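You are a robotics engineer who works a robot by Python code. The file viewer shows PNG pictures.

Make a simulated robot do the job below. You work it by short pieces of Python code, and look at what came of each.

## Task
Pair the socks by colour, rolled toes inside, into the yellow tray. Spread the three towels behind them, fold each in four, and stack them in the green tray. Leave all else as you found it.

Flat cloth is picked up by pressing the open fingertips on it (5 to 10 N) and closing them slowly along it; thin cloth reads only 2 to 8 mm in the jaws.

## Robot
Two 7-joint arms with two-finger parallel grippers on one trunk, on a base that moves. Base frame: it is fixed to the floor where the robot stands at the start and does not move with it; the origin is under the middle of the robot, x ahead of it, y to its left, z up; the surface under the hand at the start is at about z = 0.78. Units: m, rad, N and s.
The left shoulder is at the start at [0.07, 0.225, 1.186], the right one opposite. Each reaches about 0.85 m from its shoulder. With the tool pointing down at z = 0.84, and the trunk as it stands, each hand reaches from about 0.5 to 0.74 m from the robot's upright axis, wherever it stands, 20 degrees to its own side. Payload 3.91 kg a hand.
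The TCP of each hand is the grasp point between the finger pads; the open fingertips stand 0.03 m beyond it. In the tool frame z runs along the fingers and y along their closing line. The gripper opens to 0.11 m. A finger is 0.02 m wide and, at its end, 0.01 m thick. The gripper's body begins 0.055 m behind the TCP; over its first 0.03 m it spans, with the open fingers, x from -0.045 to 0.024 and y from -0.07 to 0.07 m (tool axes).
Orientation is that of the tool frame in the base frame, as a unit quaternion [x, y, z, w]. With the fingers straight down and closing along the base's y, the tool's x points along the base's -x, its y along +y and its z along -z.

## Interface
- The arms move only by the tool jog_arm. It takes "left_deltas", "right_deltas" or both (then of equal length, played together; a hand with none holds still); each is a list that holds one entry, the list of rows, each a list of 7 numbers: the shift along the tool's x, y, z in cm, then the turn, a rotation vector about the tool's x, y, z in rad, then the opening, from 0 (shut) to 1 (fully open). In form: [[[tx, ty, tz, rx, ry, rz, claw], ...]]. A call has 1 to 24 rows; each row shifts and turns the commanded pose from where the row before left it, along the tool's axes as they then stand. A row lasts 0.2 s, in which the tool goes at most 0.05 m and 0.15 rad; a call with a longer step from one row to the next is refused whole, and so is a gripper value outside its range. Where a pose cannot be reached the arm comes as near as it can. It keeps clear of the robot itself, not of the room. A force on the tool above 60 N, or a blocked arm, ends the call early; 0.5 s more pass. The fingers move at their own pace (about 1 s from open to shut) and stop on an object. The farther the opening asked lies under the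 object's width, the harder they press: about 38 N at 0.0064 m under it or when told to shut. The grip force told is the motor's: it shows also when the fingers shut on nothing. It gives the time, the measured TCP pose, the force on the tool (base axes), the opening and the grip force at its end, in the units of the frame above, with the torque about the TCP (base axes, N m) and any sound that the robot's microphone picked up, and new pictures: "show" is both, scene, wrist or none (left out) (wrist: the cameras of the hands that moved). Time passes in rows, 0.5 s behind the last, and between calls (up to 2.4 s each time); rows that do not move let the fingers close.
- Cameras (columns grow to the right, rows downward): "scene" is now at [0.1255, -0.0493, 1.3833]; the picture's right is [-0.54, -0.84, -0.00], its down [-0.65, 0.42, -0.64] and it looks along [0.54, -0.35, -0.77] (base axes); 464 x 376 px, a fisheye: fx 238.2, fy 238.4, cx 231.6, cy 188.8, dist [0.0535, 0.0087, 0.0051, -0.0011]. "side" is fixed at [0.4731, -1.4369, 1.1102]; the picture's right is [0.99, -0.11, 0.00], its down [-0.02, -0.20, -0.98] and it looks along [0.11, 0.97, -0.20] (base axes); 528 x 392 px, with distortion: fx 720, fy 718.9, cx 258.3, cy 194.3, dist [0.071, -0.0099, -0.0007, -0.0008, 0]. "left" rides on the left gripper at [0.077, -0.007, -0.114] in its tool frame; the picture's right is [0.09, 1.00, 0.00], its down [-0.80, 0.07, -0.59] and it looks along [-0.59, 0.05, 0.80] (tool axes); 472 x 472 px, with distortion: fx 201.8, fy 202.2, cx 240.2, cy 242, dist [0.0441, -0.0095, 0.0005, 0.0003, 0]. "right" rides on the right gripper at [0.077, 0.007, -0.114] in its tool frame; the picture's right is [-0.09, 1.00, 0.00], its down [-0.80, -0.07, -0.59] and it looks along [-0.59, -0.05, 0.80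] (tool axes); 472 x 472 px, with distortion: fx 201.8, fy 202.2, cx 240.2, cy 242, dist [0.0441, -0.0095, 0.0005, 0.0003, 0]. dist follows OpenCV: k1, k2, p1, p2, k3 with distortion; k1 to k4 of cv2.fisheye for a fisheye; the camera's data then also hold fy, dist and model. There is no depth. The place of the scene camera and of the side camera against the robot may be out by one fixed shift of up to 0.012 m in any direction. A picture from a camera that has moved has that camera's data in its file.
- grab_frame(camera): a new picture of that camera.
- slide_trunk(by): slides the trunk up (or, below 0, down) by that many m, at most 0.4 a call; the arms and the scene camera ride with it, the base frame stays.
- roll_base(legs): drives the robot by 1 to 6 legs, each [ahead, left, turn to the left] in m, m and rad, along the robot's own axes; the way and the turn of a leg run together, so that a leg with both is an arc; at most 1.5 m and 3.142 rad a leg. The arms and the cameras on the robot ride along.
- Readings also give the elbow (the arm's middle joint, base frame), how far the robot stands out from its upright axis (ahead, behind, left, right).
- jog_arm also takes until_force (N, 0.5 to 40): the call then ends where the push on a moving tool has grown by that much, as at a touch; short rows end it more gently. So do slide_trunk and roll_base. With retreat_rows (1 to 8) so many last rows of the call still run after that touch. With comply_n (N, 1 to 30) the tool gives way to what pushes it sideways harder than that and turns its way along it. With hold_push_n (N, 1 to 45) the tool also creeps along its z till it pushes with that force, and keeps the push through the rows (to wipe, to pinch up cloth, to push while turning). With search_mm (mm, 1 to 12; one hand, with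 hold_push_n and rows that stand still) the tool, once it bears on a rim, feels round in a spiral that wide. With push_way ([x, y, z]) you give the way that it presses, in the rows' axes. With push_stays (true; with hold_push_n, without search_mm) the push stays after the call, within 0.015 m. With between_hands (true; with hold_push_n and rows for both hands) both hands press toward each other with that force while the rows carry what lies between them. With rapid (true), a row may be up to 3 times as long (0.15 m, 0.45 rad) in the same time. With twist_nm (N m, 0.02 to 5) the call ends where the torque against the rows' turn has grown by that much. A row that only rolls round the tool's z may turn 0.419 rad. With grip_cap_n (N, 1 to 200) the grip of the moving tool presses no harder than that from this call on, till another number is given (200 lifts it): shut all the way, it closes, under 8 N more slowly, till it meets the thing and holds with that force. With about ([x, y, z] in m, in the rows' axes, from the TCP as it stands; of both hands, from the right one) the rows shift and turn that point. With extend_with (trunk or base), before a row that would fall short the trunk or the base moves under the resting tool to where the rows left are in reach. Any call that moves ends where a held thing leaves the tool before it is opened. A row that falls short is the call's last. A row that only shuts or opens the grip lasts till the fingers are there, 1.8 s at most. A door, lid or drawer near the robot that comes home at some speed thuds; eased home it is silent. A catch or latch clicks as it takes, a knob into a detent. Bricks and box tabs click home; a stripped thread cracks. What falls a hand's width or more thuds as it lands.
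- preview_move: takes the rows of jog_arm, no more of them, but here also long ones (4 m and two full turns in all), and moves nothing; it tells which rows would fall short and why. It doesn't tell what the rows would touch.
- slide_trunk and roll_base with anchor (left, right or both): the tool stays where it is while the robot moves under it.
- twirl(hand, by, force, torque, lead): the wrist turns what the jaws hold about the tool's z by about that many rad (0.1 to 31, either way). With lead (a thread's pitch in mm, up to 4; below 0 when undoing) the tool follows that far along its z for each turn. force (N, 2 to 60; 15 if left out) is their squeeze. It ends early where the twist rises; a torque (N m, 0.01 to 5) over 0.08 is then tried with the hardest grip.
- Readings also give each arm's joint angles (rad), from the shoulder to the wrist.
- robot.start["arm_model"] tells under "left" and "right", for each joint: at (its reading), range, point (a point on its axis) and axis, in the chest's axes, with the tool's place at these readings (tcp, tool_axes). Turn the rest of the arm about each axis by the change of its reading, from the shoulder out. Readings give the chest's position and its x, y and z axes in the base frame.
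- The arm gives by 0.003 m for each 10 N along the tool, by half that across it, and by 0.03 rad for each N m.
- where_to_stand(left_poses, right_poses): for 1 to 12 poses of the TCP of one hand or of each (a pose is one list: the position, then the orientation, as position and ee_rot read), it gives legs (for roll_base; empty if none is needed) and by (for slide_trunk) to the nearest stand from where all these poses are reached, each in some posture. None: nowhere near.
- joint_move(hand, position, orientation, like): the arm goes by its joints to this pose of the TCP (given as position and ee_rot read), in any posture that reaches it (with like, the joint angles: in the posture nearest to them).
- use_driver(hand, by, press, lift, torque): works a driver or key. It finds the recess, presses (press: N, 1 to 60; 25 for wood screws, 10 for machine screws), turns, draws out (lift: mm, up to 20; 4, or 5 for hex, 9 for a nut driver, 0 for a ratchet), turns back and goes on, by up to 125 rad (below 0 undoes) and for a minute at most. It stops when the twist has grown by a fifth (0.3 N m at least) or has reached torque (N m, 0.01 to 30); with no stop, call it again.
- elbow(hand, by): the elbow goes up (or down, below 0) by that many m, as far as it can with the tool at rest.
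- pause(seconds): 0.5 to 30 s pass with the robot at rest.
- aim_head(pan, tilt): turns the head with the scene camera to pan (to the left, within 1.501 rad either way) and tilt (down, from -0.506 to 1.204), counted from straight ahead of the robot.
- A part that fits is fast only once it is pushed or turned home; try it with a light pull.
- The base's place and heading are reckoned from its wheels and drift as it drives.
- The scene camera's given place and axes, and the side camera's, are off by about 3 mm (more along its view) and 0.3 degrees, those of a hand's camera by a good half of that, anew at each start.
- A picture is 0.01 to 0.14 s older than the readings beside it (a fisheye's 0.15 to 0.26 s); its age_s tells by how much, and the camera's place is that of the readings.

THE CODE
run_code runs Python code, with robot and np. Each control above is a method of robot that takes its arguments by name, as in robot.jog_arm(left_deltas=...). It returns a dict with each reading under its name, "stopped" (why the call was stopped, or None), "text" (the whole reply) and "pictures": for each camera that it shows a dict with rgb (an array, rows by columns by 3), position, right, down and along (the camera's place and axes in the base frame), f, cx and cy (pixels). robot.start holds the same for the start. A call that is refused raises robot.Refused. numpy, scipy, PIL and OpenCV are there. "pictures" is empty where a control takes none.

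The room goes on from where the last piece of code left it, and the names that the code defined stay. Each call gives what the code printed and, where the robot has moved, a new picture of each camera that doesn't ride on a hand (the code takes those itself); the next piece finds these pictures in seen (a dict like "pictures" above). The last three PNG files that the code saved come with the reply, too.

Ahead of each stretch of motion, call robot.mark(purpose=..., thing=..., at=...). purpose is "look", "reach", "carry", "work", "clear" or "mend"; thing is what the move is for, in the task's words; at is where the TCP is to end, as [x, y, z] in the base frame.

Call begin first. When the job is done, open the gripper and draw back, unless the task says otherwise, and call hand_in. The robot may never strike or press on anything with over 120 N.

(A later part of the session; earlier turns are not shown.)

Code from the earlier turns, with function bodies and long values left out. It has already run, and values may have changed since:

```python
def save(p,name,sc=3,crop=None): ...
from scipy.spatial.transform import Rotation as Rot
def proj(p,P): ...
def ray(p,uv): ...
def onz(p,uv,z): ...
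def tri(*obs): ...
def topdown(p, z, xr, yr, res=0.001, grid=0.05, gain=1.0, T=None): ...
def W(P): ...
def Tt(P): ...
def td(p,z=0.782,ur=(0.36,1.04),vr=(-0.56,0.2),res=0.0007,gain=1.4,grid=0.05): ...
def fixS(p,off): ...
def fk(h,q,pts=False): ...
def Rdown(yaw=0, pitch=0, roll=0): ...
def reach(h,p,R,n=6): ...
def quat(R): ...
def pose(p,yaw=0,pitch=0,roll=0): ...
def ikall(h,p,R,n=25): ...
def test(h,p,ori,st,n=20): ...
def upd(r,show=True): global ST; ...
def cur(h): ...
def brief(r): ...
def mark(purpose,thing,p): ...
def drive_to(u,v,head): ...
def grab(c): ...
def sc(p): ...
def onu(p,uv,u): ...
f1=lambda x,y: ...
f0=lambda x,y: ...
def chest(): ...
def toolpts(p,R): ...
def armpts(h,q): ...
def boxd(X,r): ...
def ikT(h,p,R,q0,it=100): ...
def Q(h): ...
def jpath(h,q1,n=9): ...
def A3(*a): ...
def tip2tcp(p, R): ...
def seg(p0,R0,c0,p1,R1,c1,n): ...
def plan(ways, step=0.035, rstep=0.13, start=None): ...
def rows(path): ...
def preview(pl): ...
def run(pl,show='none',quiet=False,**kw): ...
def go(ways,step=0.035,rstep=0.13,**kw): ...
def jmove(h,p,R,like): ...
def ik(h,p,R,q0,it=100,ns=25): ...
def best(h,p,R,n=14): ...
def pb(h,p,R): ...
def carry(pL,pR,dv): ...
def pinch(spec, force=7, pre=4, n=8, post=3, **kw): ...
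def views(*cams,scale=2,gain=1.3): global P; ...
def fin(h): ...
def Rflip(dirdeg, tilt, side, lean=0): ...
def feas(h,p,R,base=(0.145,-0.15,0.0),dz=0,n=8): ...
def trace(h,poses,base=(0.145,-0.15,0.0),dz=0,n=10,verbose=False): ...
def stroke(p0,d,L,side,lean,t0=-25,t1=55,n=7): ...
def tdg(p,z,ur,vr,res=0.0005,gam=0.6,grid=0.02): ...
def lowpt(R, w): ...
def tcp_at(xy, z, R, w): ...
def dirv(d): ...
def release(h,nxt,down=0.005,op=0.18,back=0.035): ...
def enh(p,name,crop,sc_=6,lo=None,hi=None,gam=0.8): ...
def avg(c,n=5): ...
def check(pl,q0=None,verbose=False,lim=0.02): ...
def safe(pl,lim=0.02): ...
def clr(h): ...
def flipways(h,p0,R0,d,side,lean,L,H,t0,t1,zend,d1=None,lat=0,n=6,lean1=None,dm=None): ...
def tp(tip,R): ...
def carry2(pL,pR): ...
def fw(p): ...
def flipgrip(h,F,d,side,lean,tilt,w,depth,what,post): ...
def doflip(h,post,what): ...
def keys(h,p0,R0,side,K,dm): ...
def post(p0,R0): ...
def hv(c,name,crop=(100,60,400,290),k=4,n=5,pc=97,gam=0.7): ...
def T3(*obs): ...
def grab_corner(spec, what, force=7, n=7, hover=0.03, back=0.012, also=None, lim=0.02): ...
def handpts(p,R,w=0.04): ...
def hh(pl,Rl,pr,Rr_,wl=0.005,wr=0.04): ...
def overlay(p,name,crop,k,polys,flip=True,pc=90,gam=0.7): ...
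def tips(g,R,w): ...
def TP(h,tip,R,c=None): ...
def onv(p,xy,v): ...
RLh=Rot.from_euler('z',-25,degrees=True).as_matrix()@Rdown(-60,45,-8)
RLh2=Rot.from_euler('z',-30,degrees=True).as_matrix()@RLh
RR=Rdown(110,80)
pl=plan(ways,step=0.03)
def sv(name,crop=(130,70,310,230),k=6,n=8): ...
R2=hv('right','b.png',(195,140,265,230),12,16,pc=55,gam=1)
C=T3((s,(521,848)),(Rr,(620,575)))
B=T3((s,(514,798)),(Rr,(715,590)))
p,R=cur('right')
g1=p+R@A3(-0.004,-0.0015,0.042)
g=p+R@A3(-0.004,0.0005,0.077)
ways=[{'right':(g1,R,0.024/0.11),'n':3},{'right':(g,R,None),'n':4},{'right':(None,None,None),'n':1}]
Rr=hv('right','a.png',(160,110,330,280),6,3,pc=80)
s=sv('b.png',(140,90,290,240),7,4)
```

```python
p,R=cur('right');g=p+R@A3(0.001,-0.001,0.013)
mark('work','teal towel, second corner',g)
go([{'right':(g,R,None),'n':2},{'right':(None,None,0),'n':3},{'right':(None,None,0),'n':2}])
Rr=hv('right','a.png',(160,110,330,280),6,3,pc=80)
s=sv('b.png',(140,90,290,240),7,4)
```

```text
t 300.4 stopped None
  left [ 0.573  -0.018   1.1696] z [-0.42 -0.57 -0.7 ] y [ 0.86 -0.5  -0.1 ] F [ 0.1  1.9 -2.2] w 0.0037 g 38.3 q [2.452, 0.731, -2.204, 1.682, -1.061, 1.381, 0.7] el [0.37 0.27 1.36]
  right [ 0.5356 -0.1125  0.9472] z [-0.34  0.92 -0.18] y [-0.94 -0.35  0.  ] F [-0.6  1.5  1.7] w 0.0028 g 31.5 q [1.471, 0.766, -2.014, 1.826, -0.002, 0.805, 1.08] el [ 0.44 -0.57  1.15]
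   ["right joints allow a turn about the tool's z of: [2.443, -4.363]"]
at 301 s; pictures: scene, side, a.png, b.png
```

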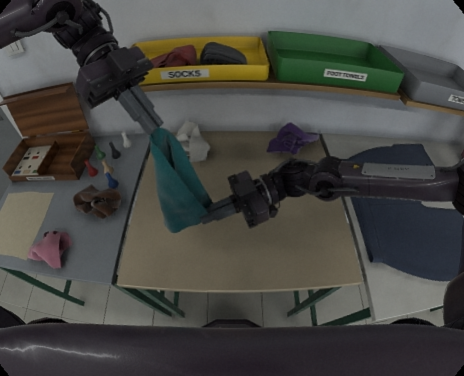

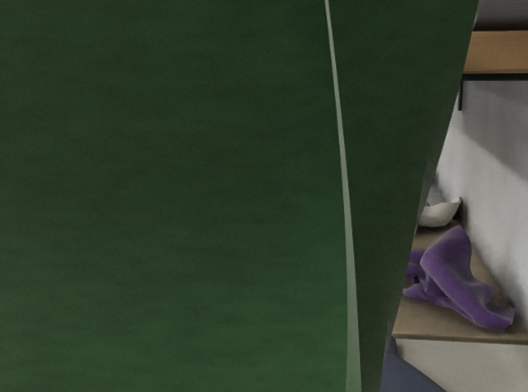

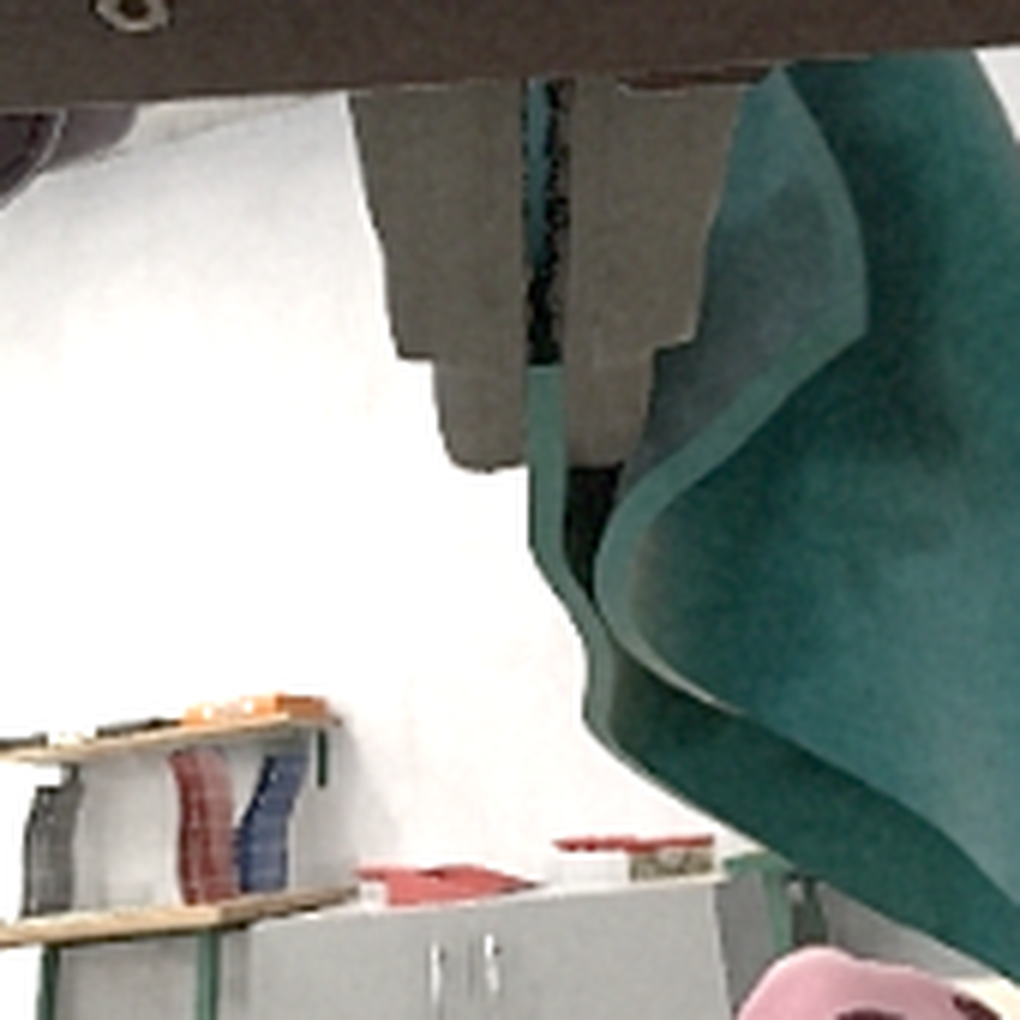

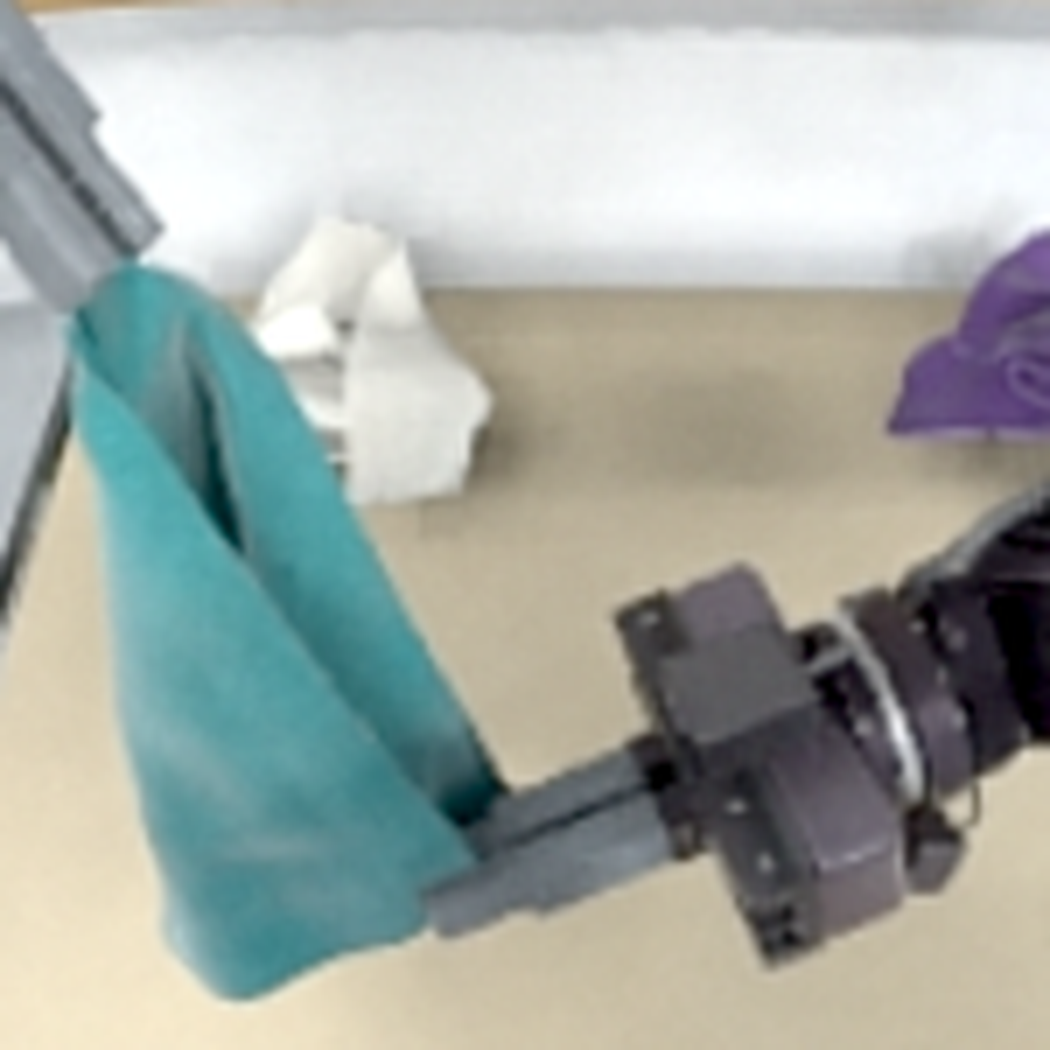

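```python
ways=[{**TP('left',(0.585,-0.04,1.135),Rdown(-90,42,-5)),**TP('right',(0.56,-0.175,0.995),Rdown(100,55))},
      {**TP('left',(0.63,-0.05,1.075),Rdown(-60,38,0)),**TP('right',(0.63,-0.245,1.07),Rdown(90,27))}]
pl=plan(ways,step=0.025)
print([round(float(np.linalg.norm(a[0]+0.03*a[1][:,2]-b[0]-0.03*b[1][:,2])),3) for a,b in zip(pl['left'],pl['right'])])
mark('work','teal towel, spread',ways[-1]['right'][0])
if safe(pl): run(pl)
s=sv('a.png',(130,70,330,230),6,4);views_=hv('right','b.png',(60,0,420,290),3,3);hv('left','c.png',(60,0,420,290),3,3);
```

```text
[0.215, 0.207, 0.201, 0.196, 0.195, 0.196, 0.186, 0.18, 0.18, 0.185, 0.195]
left 10 rows ikerr 0.0 margin (0.41, 5) qend [ 2.03  1.05 -1.67  2.1  -1.03  0.3   1.75] {}
right 10 rows ikerr 0.0001 margin (0.37, 5) qend [ 2.23  0.8  -1.95  1.8  -1.09  0.7   1.19] {'shelf': 0.048}
preview: every row is in reach
t 303.9 stopped None
  left [ 0.6206 -0.0343  1.0993] z [ 0.31 -0.54 -0.78] y [0.87 0.49 0.  ] F [-1.1  1.1 -0.6] w 0.0037 g 38.1 q [2.276, 1.058, -1.951, 2.129, -0.887, 0.344, 1.794] el [0.35 0.33 1.28]
  right [ 0.6299 -0.2582  1.0973] z [-0.    0.45 -0.89] y [-1. -0.  0.] F [-0.6  1.6 -1.3] w 0.0028 g 31.3 q [2.34, 0.764, -2.093, 1.829, -0.969, 0.744, 1.25] el [ 0.39 -0.57  1.34]
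   ["left joints allow a turn about the tool's z of: [4.887, -1.222]", "right joints allow a turn about the tool's z of: [1.92, -4.363]"]
at 305 s; pictures: scene, side, a.png, b.png, c.png
```

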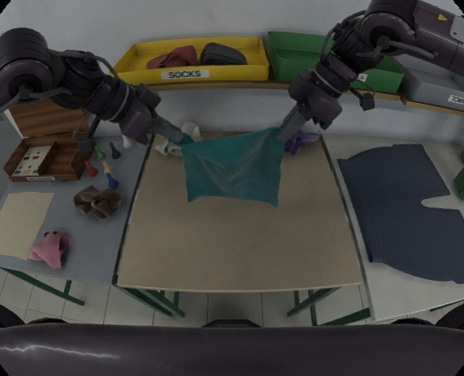

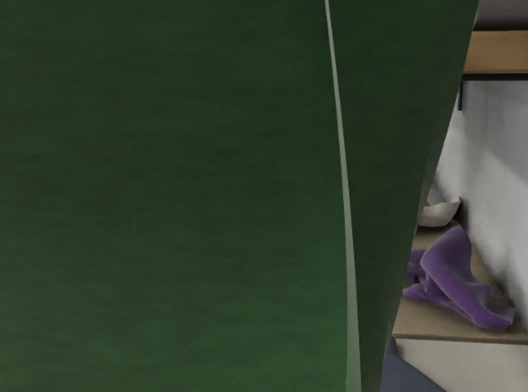

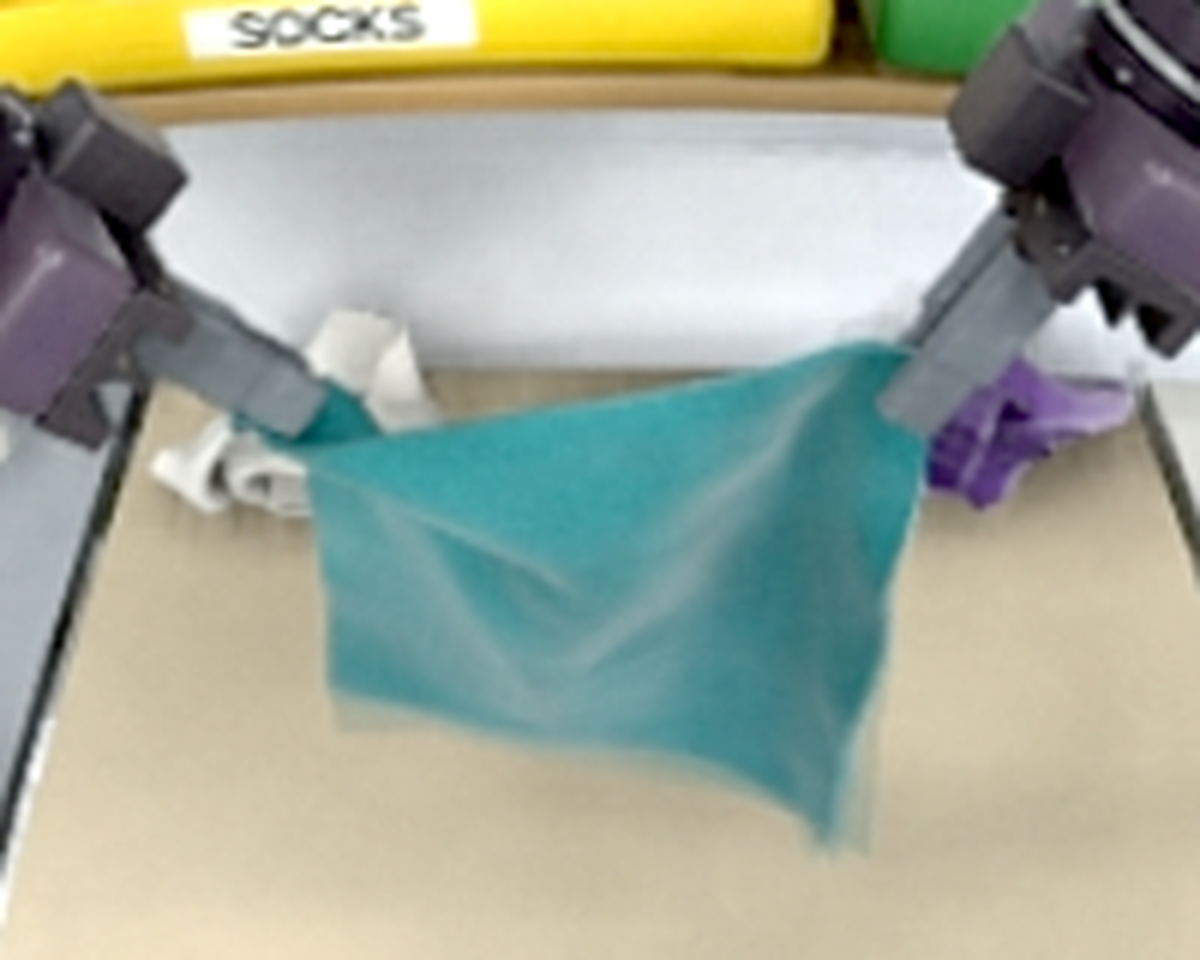

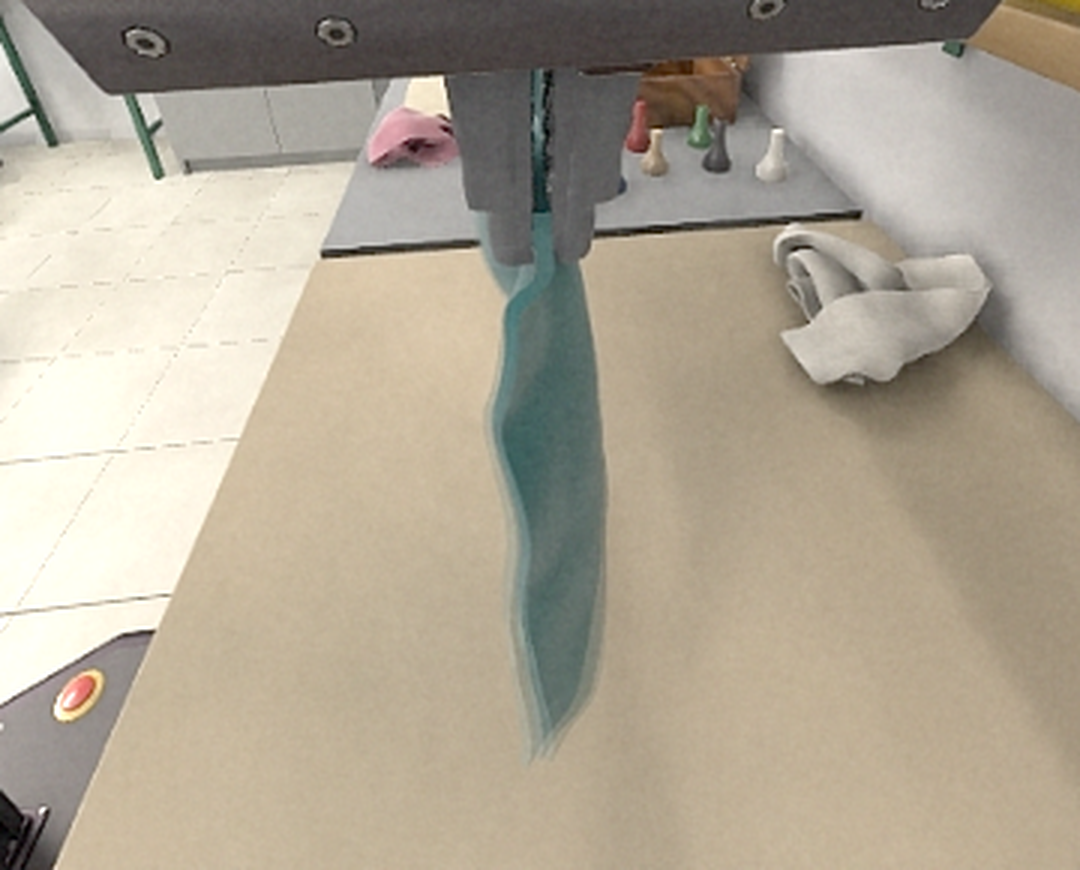

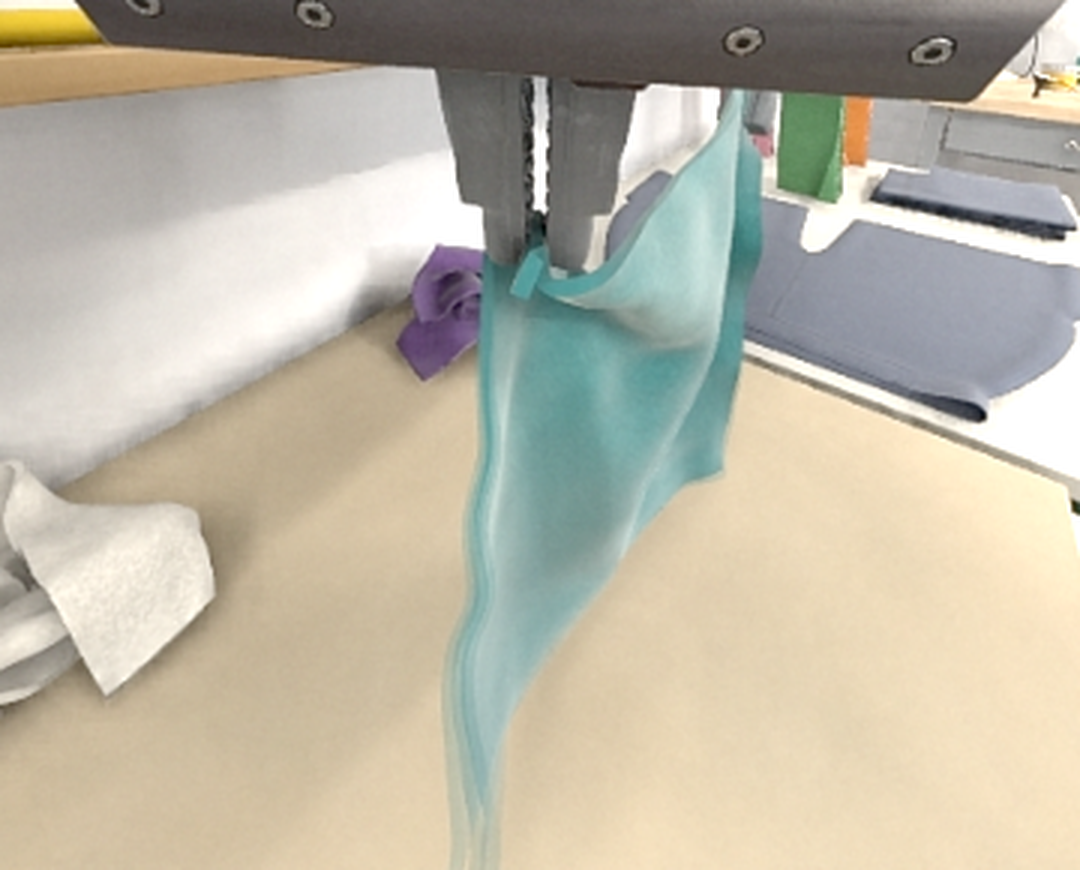

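```python
def LR(u,z,vl,vr,Rl,Rr_,dz=0,du=0,**k): return {**TP('left',(u,vl,z),Rl),**TP('right',(u+du,vr,z+dz),Rr_),**k}
Rl=Rdown(-40,48);Rr_=Rflip(0,-42,1,22)
ways=[LR(0.68,1.045,-0.048,-0.247,Rdown(-48,45),Rflip(0,-30,1,25),n=4),LR(0.725,1.015,-0.048,-0.249,Rl,Rr_,n=3),LR(0.722,0.995,-0.048,-0.249,Rl,Rr_,n=2),
      LR(0.69,0.955,-0.048,-0.25,Rl,Rr_,n=3),LR(0.60,0.865,-0.047,-0.251,Rdown(-40,44),Rflip(0,-40,1,22),n=6),LR(0.535,0.81,-0.046,-0.252,Rdown(-38,38),Rflip(0,-36,1,22),n=4),
      LR(0.52,0.795,-0.046,-0.252,Rdown(-38,38),Rflip(0,-36,1,22),dz=0.003,n=2)]
pl=plan(ways,step=0.025)
mark('work','teal towel, spread',ways[-1]['right'][0])
if safe(pl): run(pl)
s=sv('a.png',(140,130,330,280),6,4);hv('right','b.png',(20,60,460,290),3,3);hv('left','c.png',(20,60,460,290),3,3);
```

```text
left 25 rows ikerr 0.0001 margin (0.16, 4) qend [ 0.49  1.18 -1.2   2.35 -0.42 -0.73  1.28] {'shelf': 0.003, 'yfront': 0.018, 'yfloor': 0.018}
right 25 rows ikerr 0.0 margin (0.14, 4) qend [ 0.44  1.25 -1.28  2.38 -0.17 -0.73  0.07] {'shelf': 0.018, 'table': 0.033, 'yfront': 0.042, 'gfront': 0.025, 'gleft': 0.043, 'yright': 0.042, 'yfloor': 0.042}
preview: every row is in reach
NOT RUN
at 307 s; pictures: scene, side, a.png, b.png, c.png
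```

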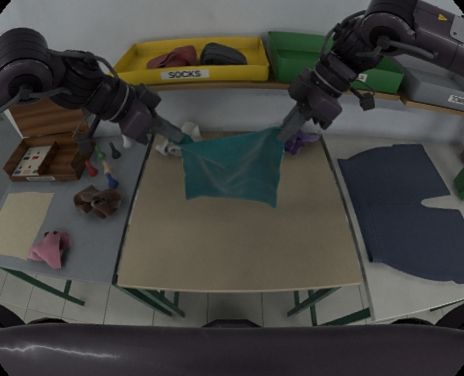

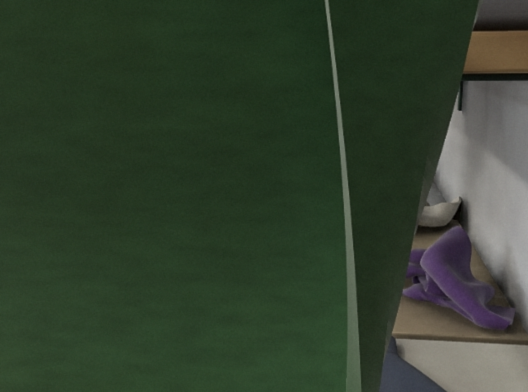

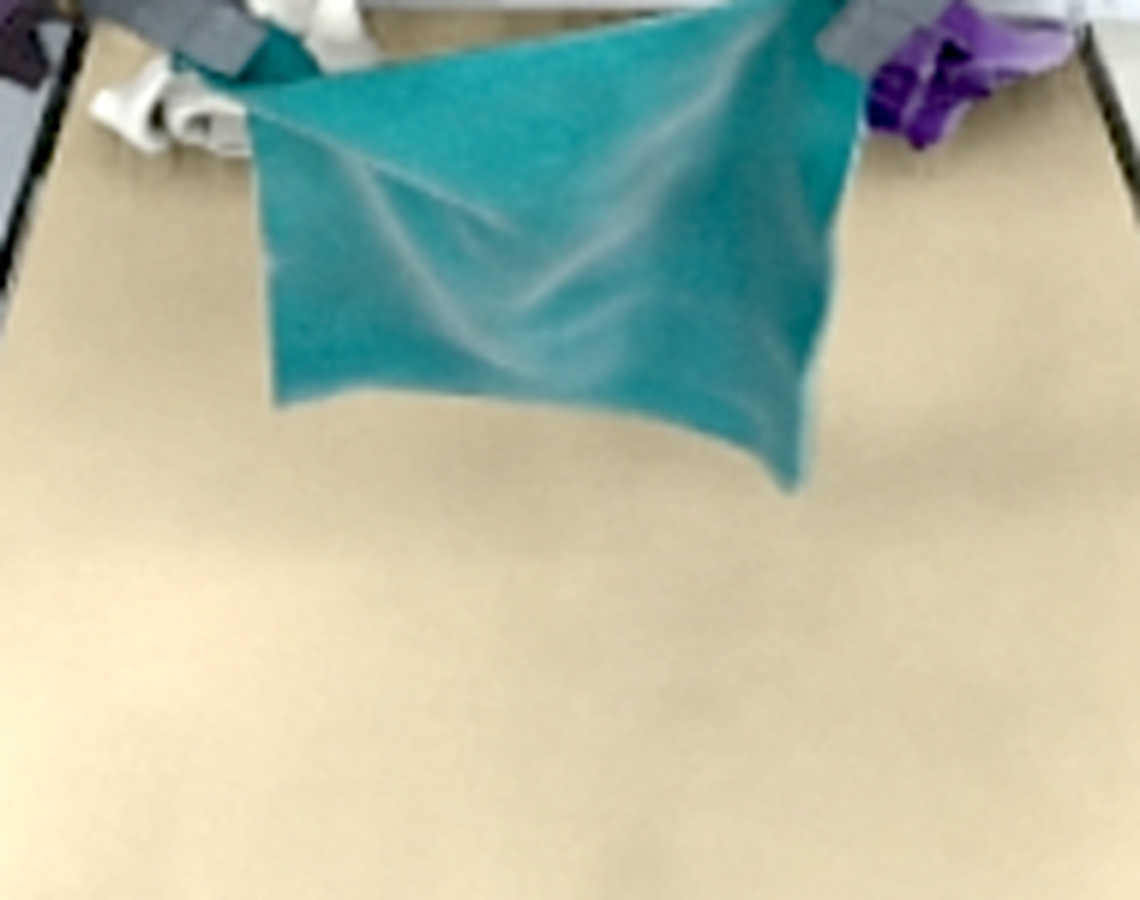

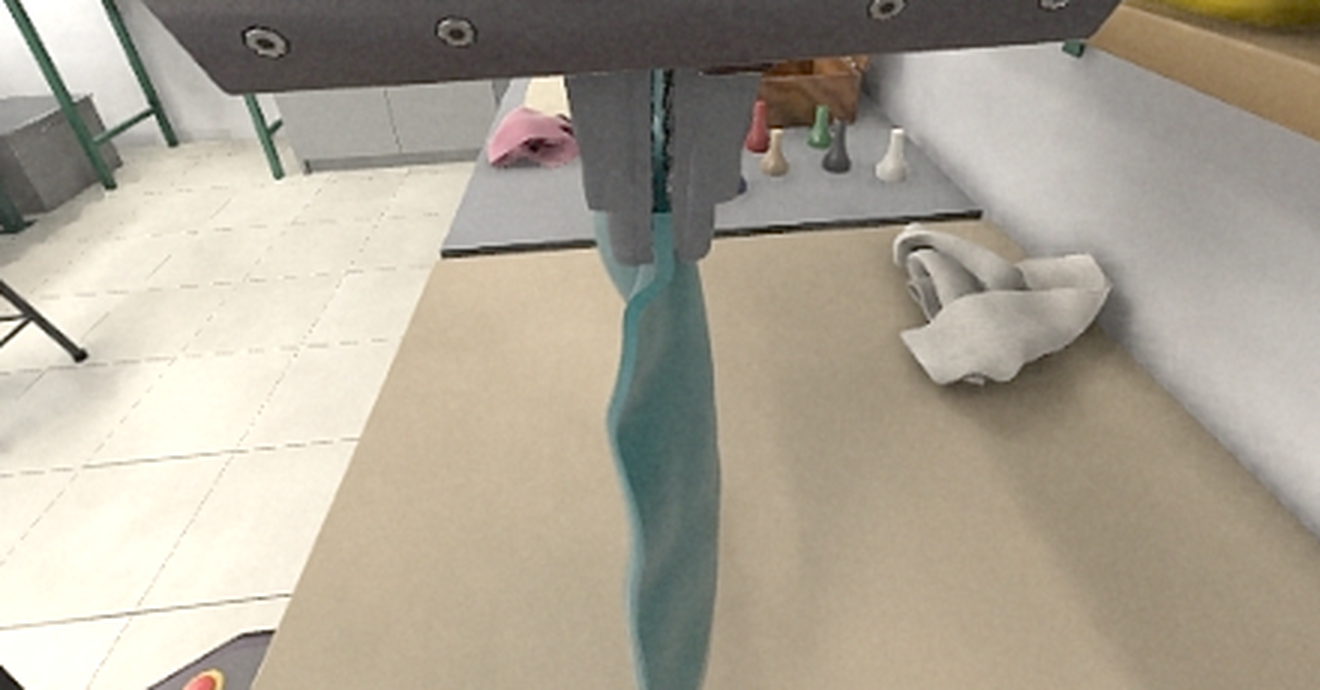

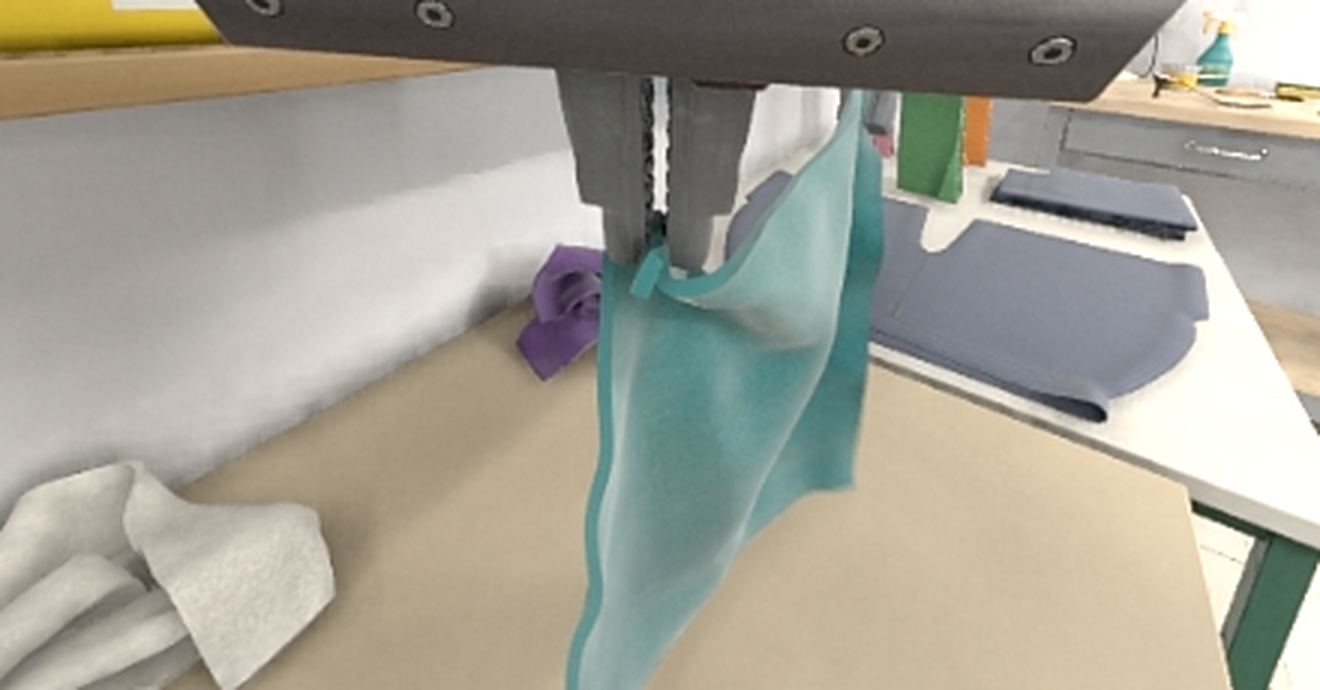

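```python
Rl=Rdown(-28,54);Rr_=Rflip(0,-48,1,22)
ways=[LR(0.67,1.045,-0.048,-0.247,Rdown(-42,47),Rflip(0,-30,1,25),n=4),LR(0.708,1.012,-0.048,-0.249,Rl,Rr_,n=3),LR(0.705,0.993,-0.048,-0.249,Rl,Rr_,n=2),
      LR(0.675,0.955,-0.048,-0.25,Rl,Rr_,n=3),LR(0.59,0.865,-0.047,-0.251,Rdown(-36,44),Rflip(0,-40,1,22),n=6),LR(0.525,0.81,-0.046,-0.252,Rdown(-40,35),Rflip(0,-33,1,24),n=4),
      LR(0.51,0.795,-0.046,-0.252,Rdown(-40,33),Rflip(0,-32,1,24),dz=0.003,n=2)]
pl=plan(ways,step=0.025)
mark('work','teal towel, spread',ways[-1]['right'][0])
if safe(pl):
    run(pl)
    s=sv('a.png',(140,130,330,280),6,4);hv('right','b.png',(20,60,460,290),3,3);hv('left','c.png',(20,60,460,290),3,3);
```

```text
left 25 rows ikerr 0.0001 margin (0.16, 4) qend [ 0.51  1.13 -1.12  2.35 -0.7  -0.74  1.45] {'shelf': 0.045}
right 25 rows ikerr 0.0 margin (0.13, 4) qend [ 0.41  1.27 -1.18  2.38 -0.33 -0.66  0.2 ] {'shelf': 0.045, 'table': 0.038}
preview: every row is in reach
t 313.3 stopped None
  left [ 0.4973 -0.0337  0.8199] z [ 0.42 -0.34 -0.84] y [0.64 0.77 0.  ] F [-2.4  1.6 -0.7] w 0.0037 g 38.0 q [1.459, 1.093, -2.15, 2.37, -0.433, -0.677, 1.663] el [0.37 0.34 1.16]
  right [ 0.4962 -0.2638  0.8205] z [ 0.49  0.41 -0.77] y [-0.85  0.01 -0.53] F [-0.1  3.3 -0.3] w 0.0028 g 31.6 q [1.337, 1.208, -2.176, 2.384, -0.117, -0.66, 0.342] el [ 0.33 -0.65  1.14]
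   ["left joints allow a turn about the tool's z of: [4.712, -1.396]", "right joints allow a turn about the tool's z of: [2.618, -3.491]"]
at 313 s; pictures: scene, side, a.png, b.png, c.png
```

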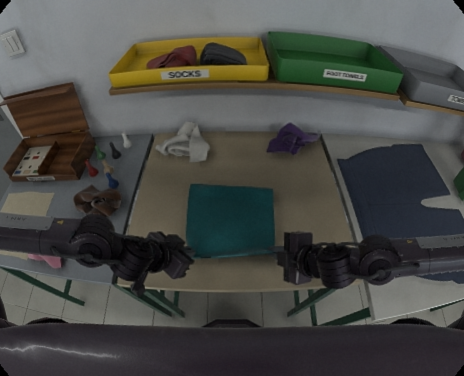

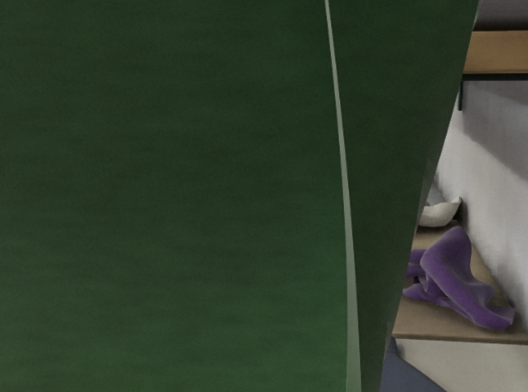

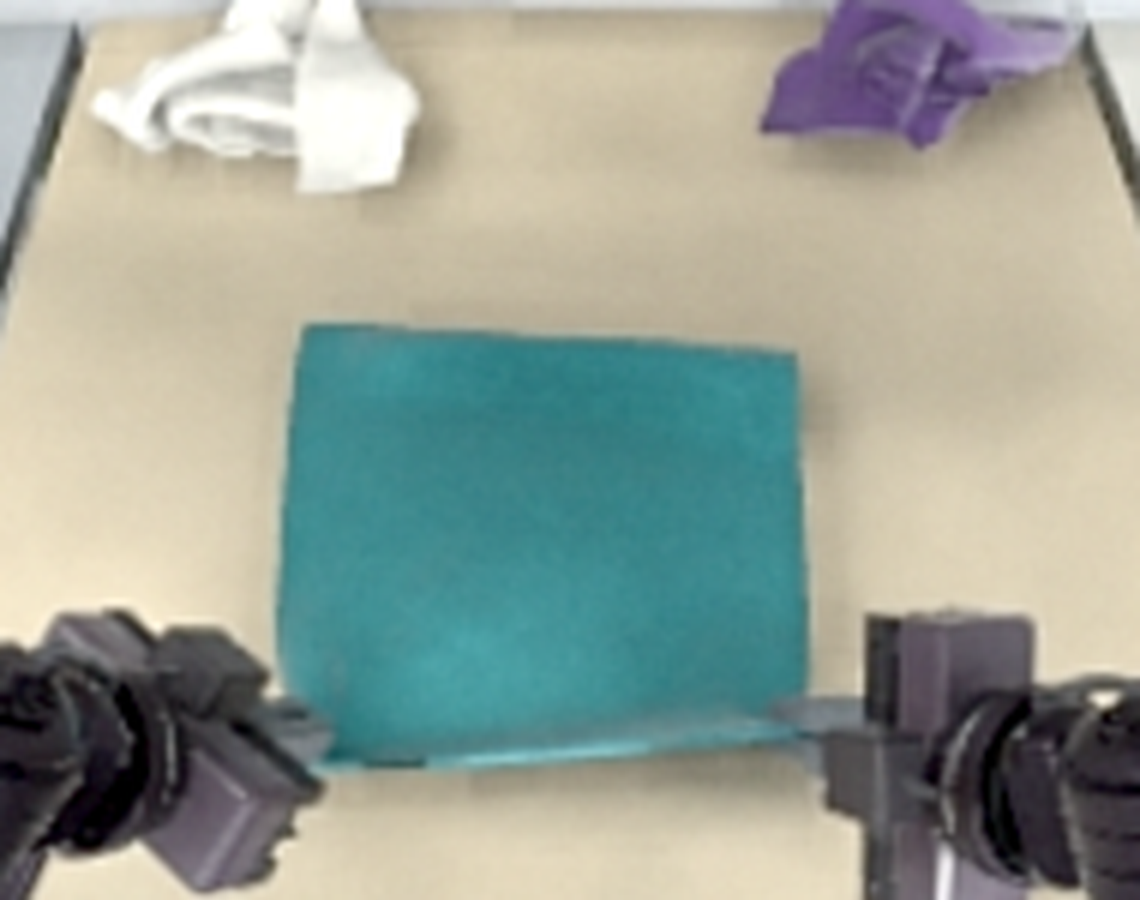

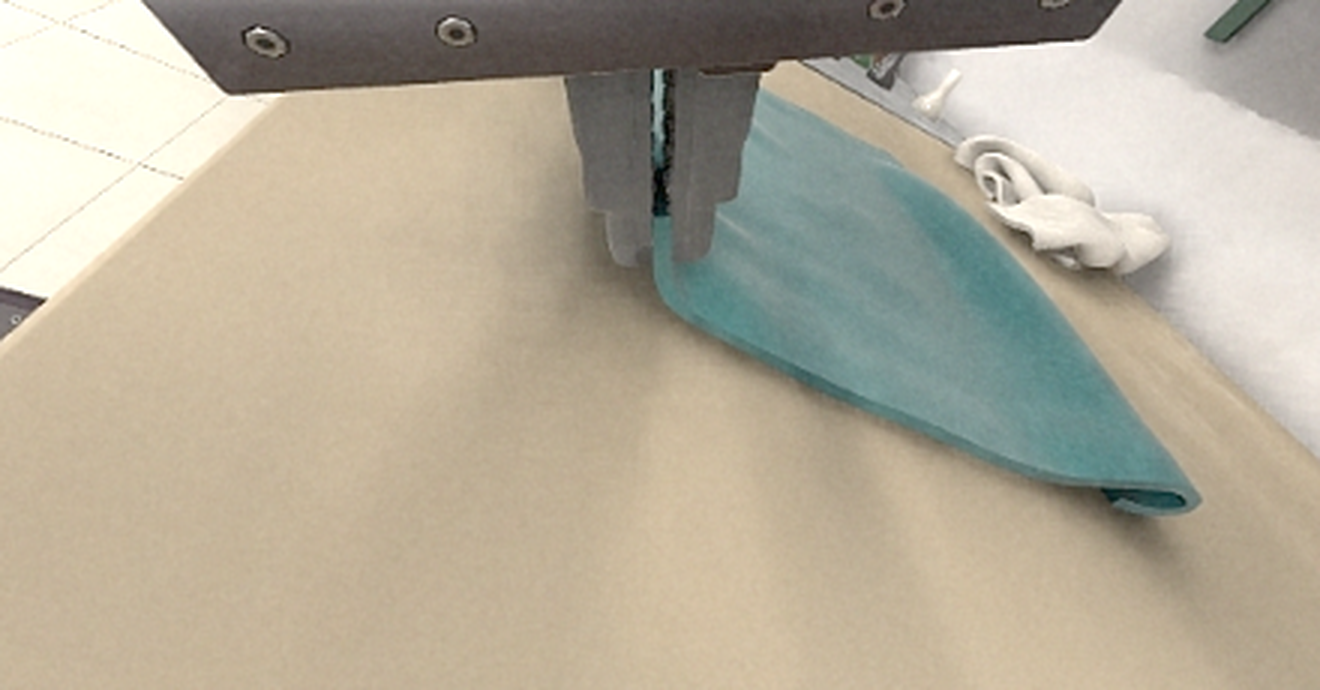

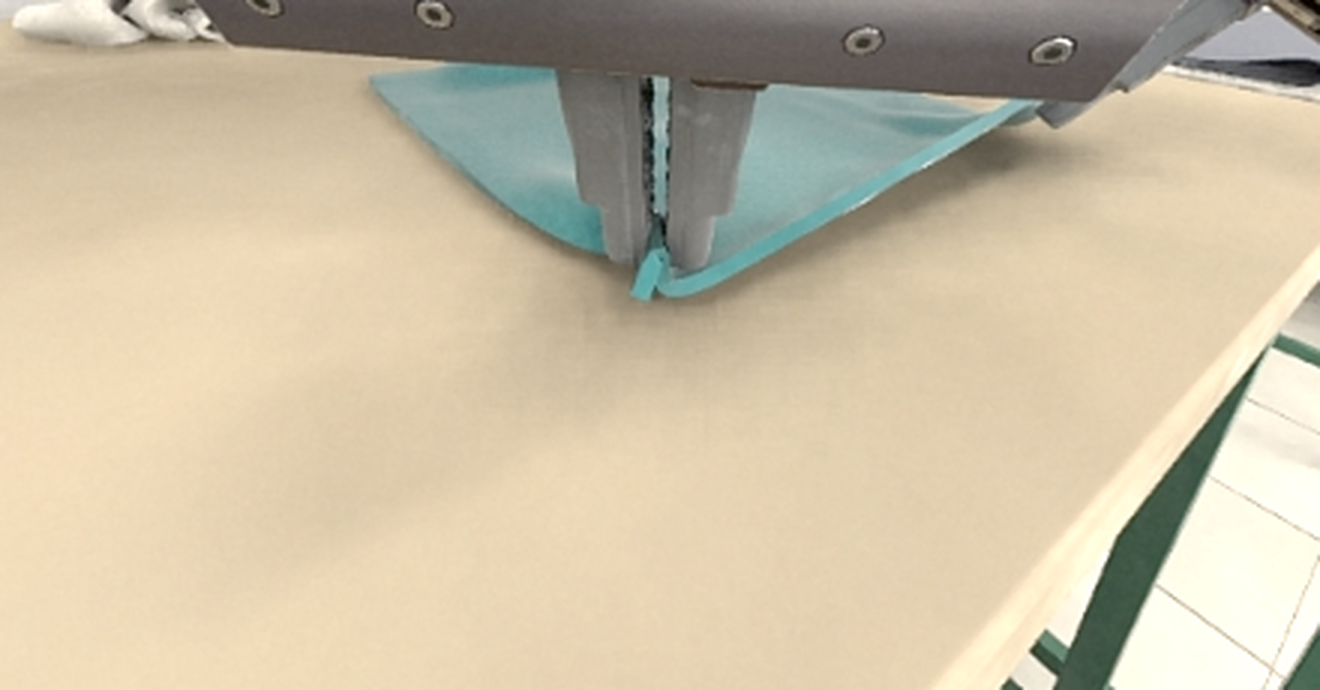

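```python
def top(name='a.png',ur=(0.42,0.80),vr=(-0.34,0.04),z=0.784,n=6,res=0.0004,gam=0.6):
    s=avg('scene',n);tdg(s,z,ur,vr,res,gam).save(name);return s
s=top()
Rr=hv('right','b.png',(40,90,160,200),9,6)
for xy in [(1195,500),(1110,492),(1115,505),(1160,515)]:
    uv=(460-0.5-xy[0]/3,290-0.5-xy[1]/3);print(xy,Tt(onz(Rr,uv,0.784)).round(3),onu(Rr,uv,0.68).round(3))
```

```text
(1195, 500) [[ 0.756 -0.258  0.784]] [[ 0.68  -0.289  0.808]]
(1110, 492) [[ 0.692 -0.271  0.784]] [[ 0.68  -0.276  0.789]]
(1115, 505) [[ 0.689 -0.276  0.784]] [[ 0.68  -0.28   0.788]]
(1160, 515) [[ 0.716 -0.273  0.784]] [[ 0.68  -0.288  0.797]]
at 313 s; pictures: a.png, b.png
```

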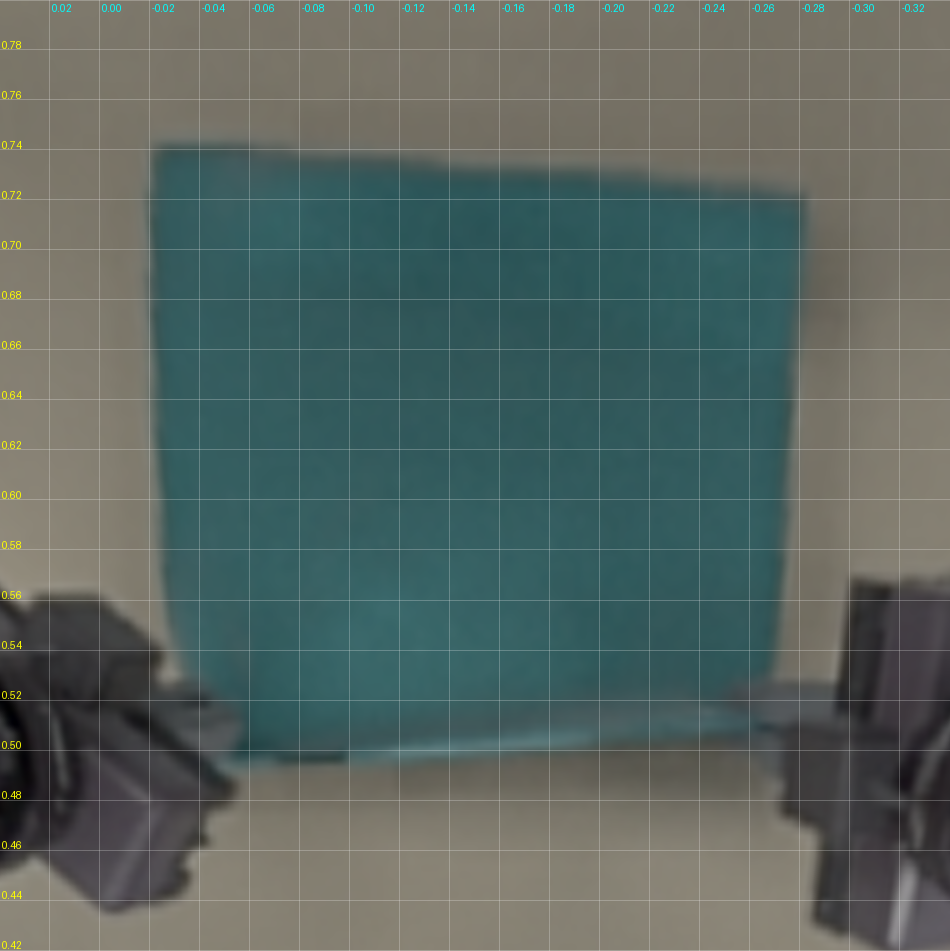

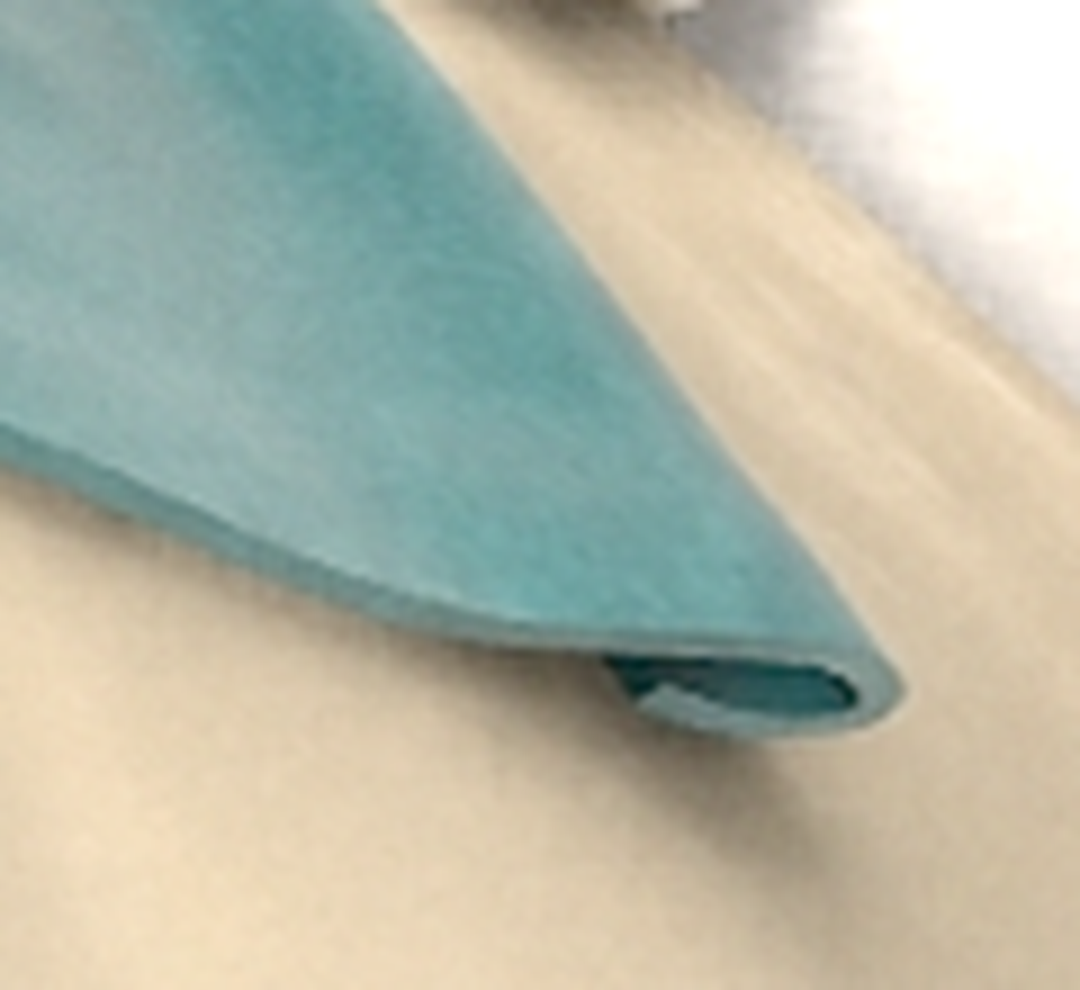

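```python
ways=[LR(0.475,0.797,-0.046,-0.252,Rdown(-48,27),Rflip(0,-22,1,24),dz=0.003,du=-0.008,n=5)]
pl=plan(ways,step=0.025)
mark('work','teal towel, spread',ways[-1]['right'][0])
if safe(pl):
    run(pl);top();hv('right','b.png',(20,60,460,290),3,3)
```

```text
left 5 rows ikerr 0.0001 margin (0.12, 4) qend [ 0.92  1.13 -1.49  2.39 -0.85 -0.66  1.61] {}
right 5 rows ikerr 0.0001 margin (0.07, 4) qend [ 0.77  1.29 -1.46  2.44 -0.57 -0.61  0.54] {'table': 0.041}
preview: every row is in reach
t 314.7 stopped None
  left [ 0.4658 -0.0363  0.824 ] z [ 0.31 -0.34 -0.89] y [0.74 0.67 0.  ] F [-1.3  2.6 -0.1] w 0.0037 g 38.0 q [1.503, 1.066, -2.128, 2.419, -0.627, -0.613, 1.714] el [0.38 0.33 1.16]
  right [ 0.4564 -0.2651  0.8259] z [ 0.34  0.41 -0.85] y [-0.93 -0.   -0.37] F [2.  3.8 0.2] w 0.0028 g 32.0 q [1.396, 1.234, -2.122, 2.456, -0.436, -0.595, 0.63] el [ 0.33 -0.65  1.15]
   ["left joints allow a turn about the tool's z of: [4.887, -1.222]", "right joints allow a turn about the tool's z of: [2.269, -3.665]"]
at 315 s; pictures: scene, side, a.png, b.png
```

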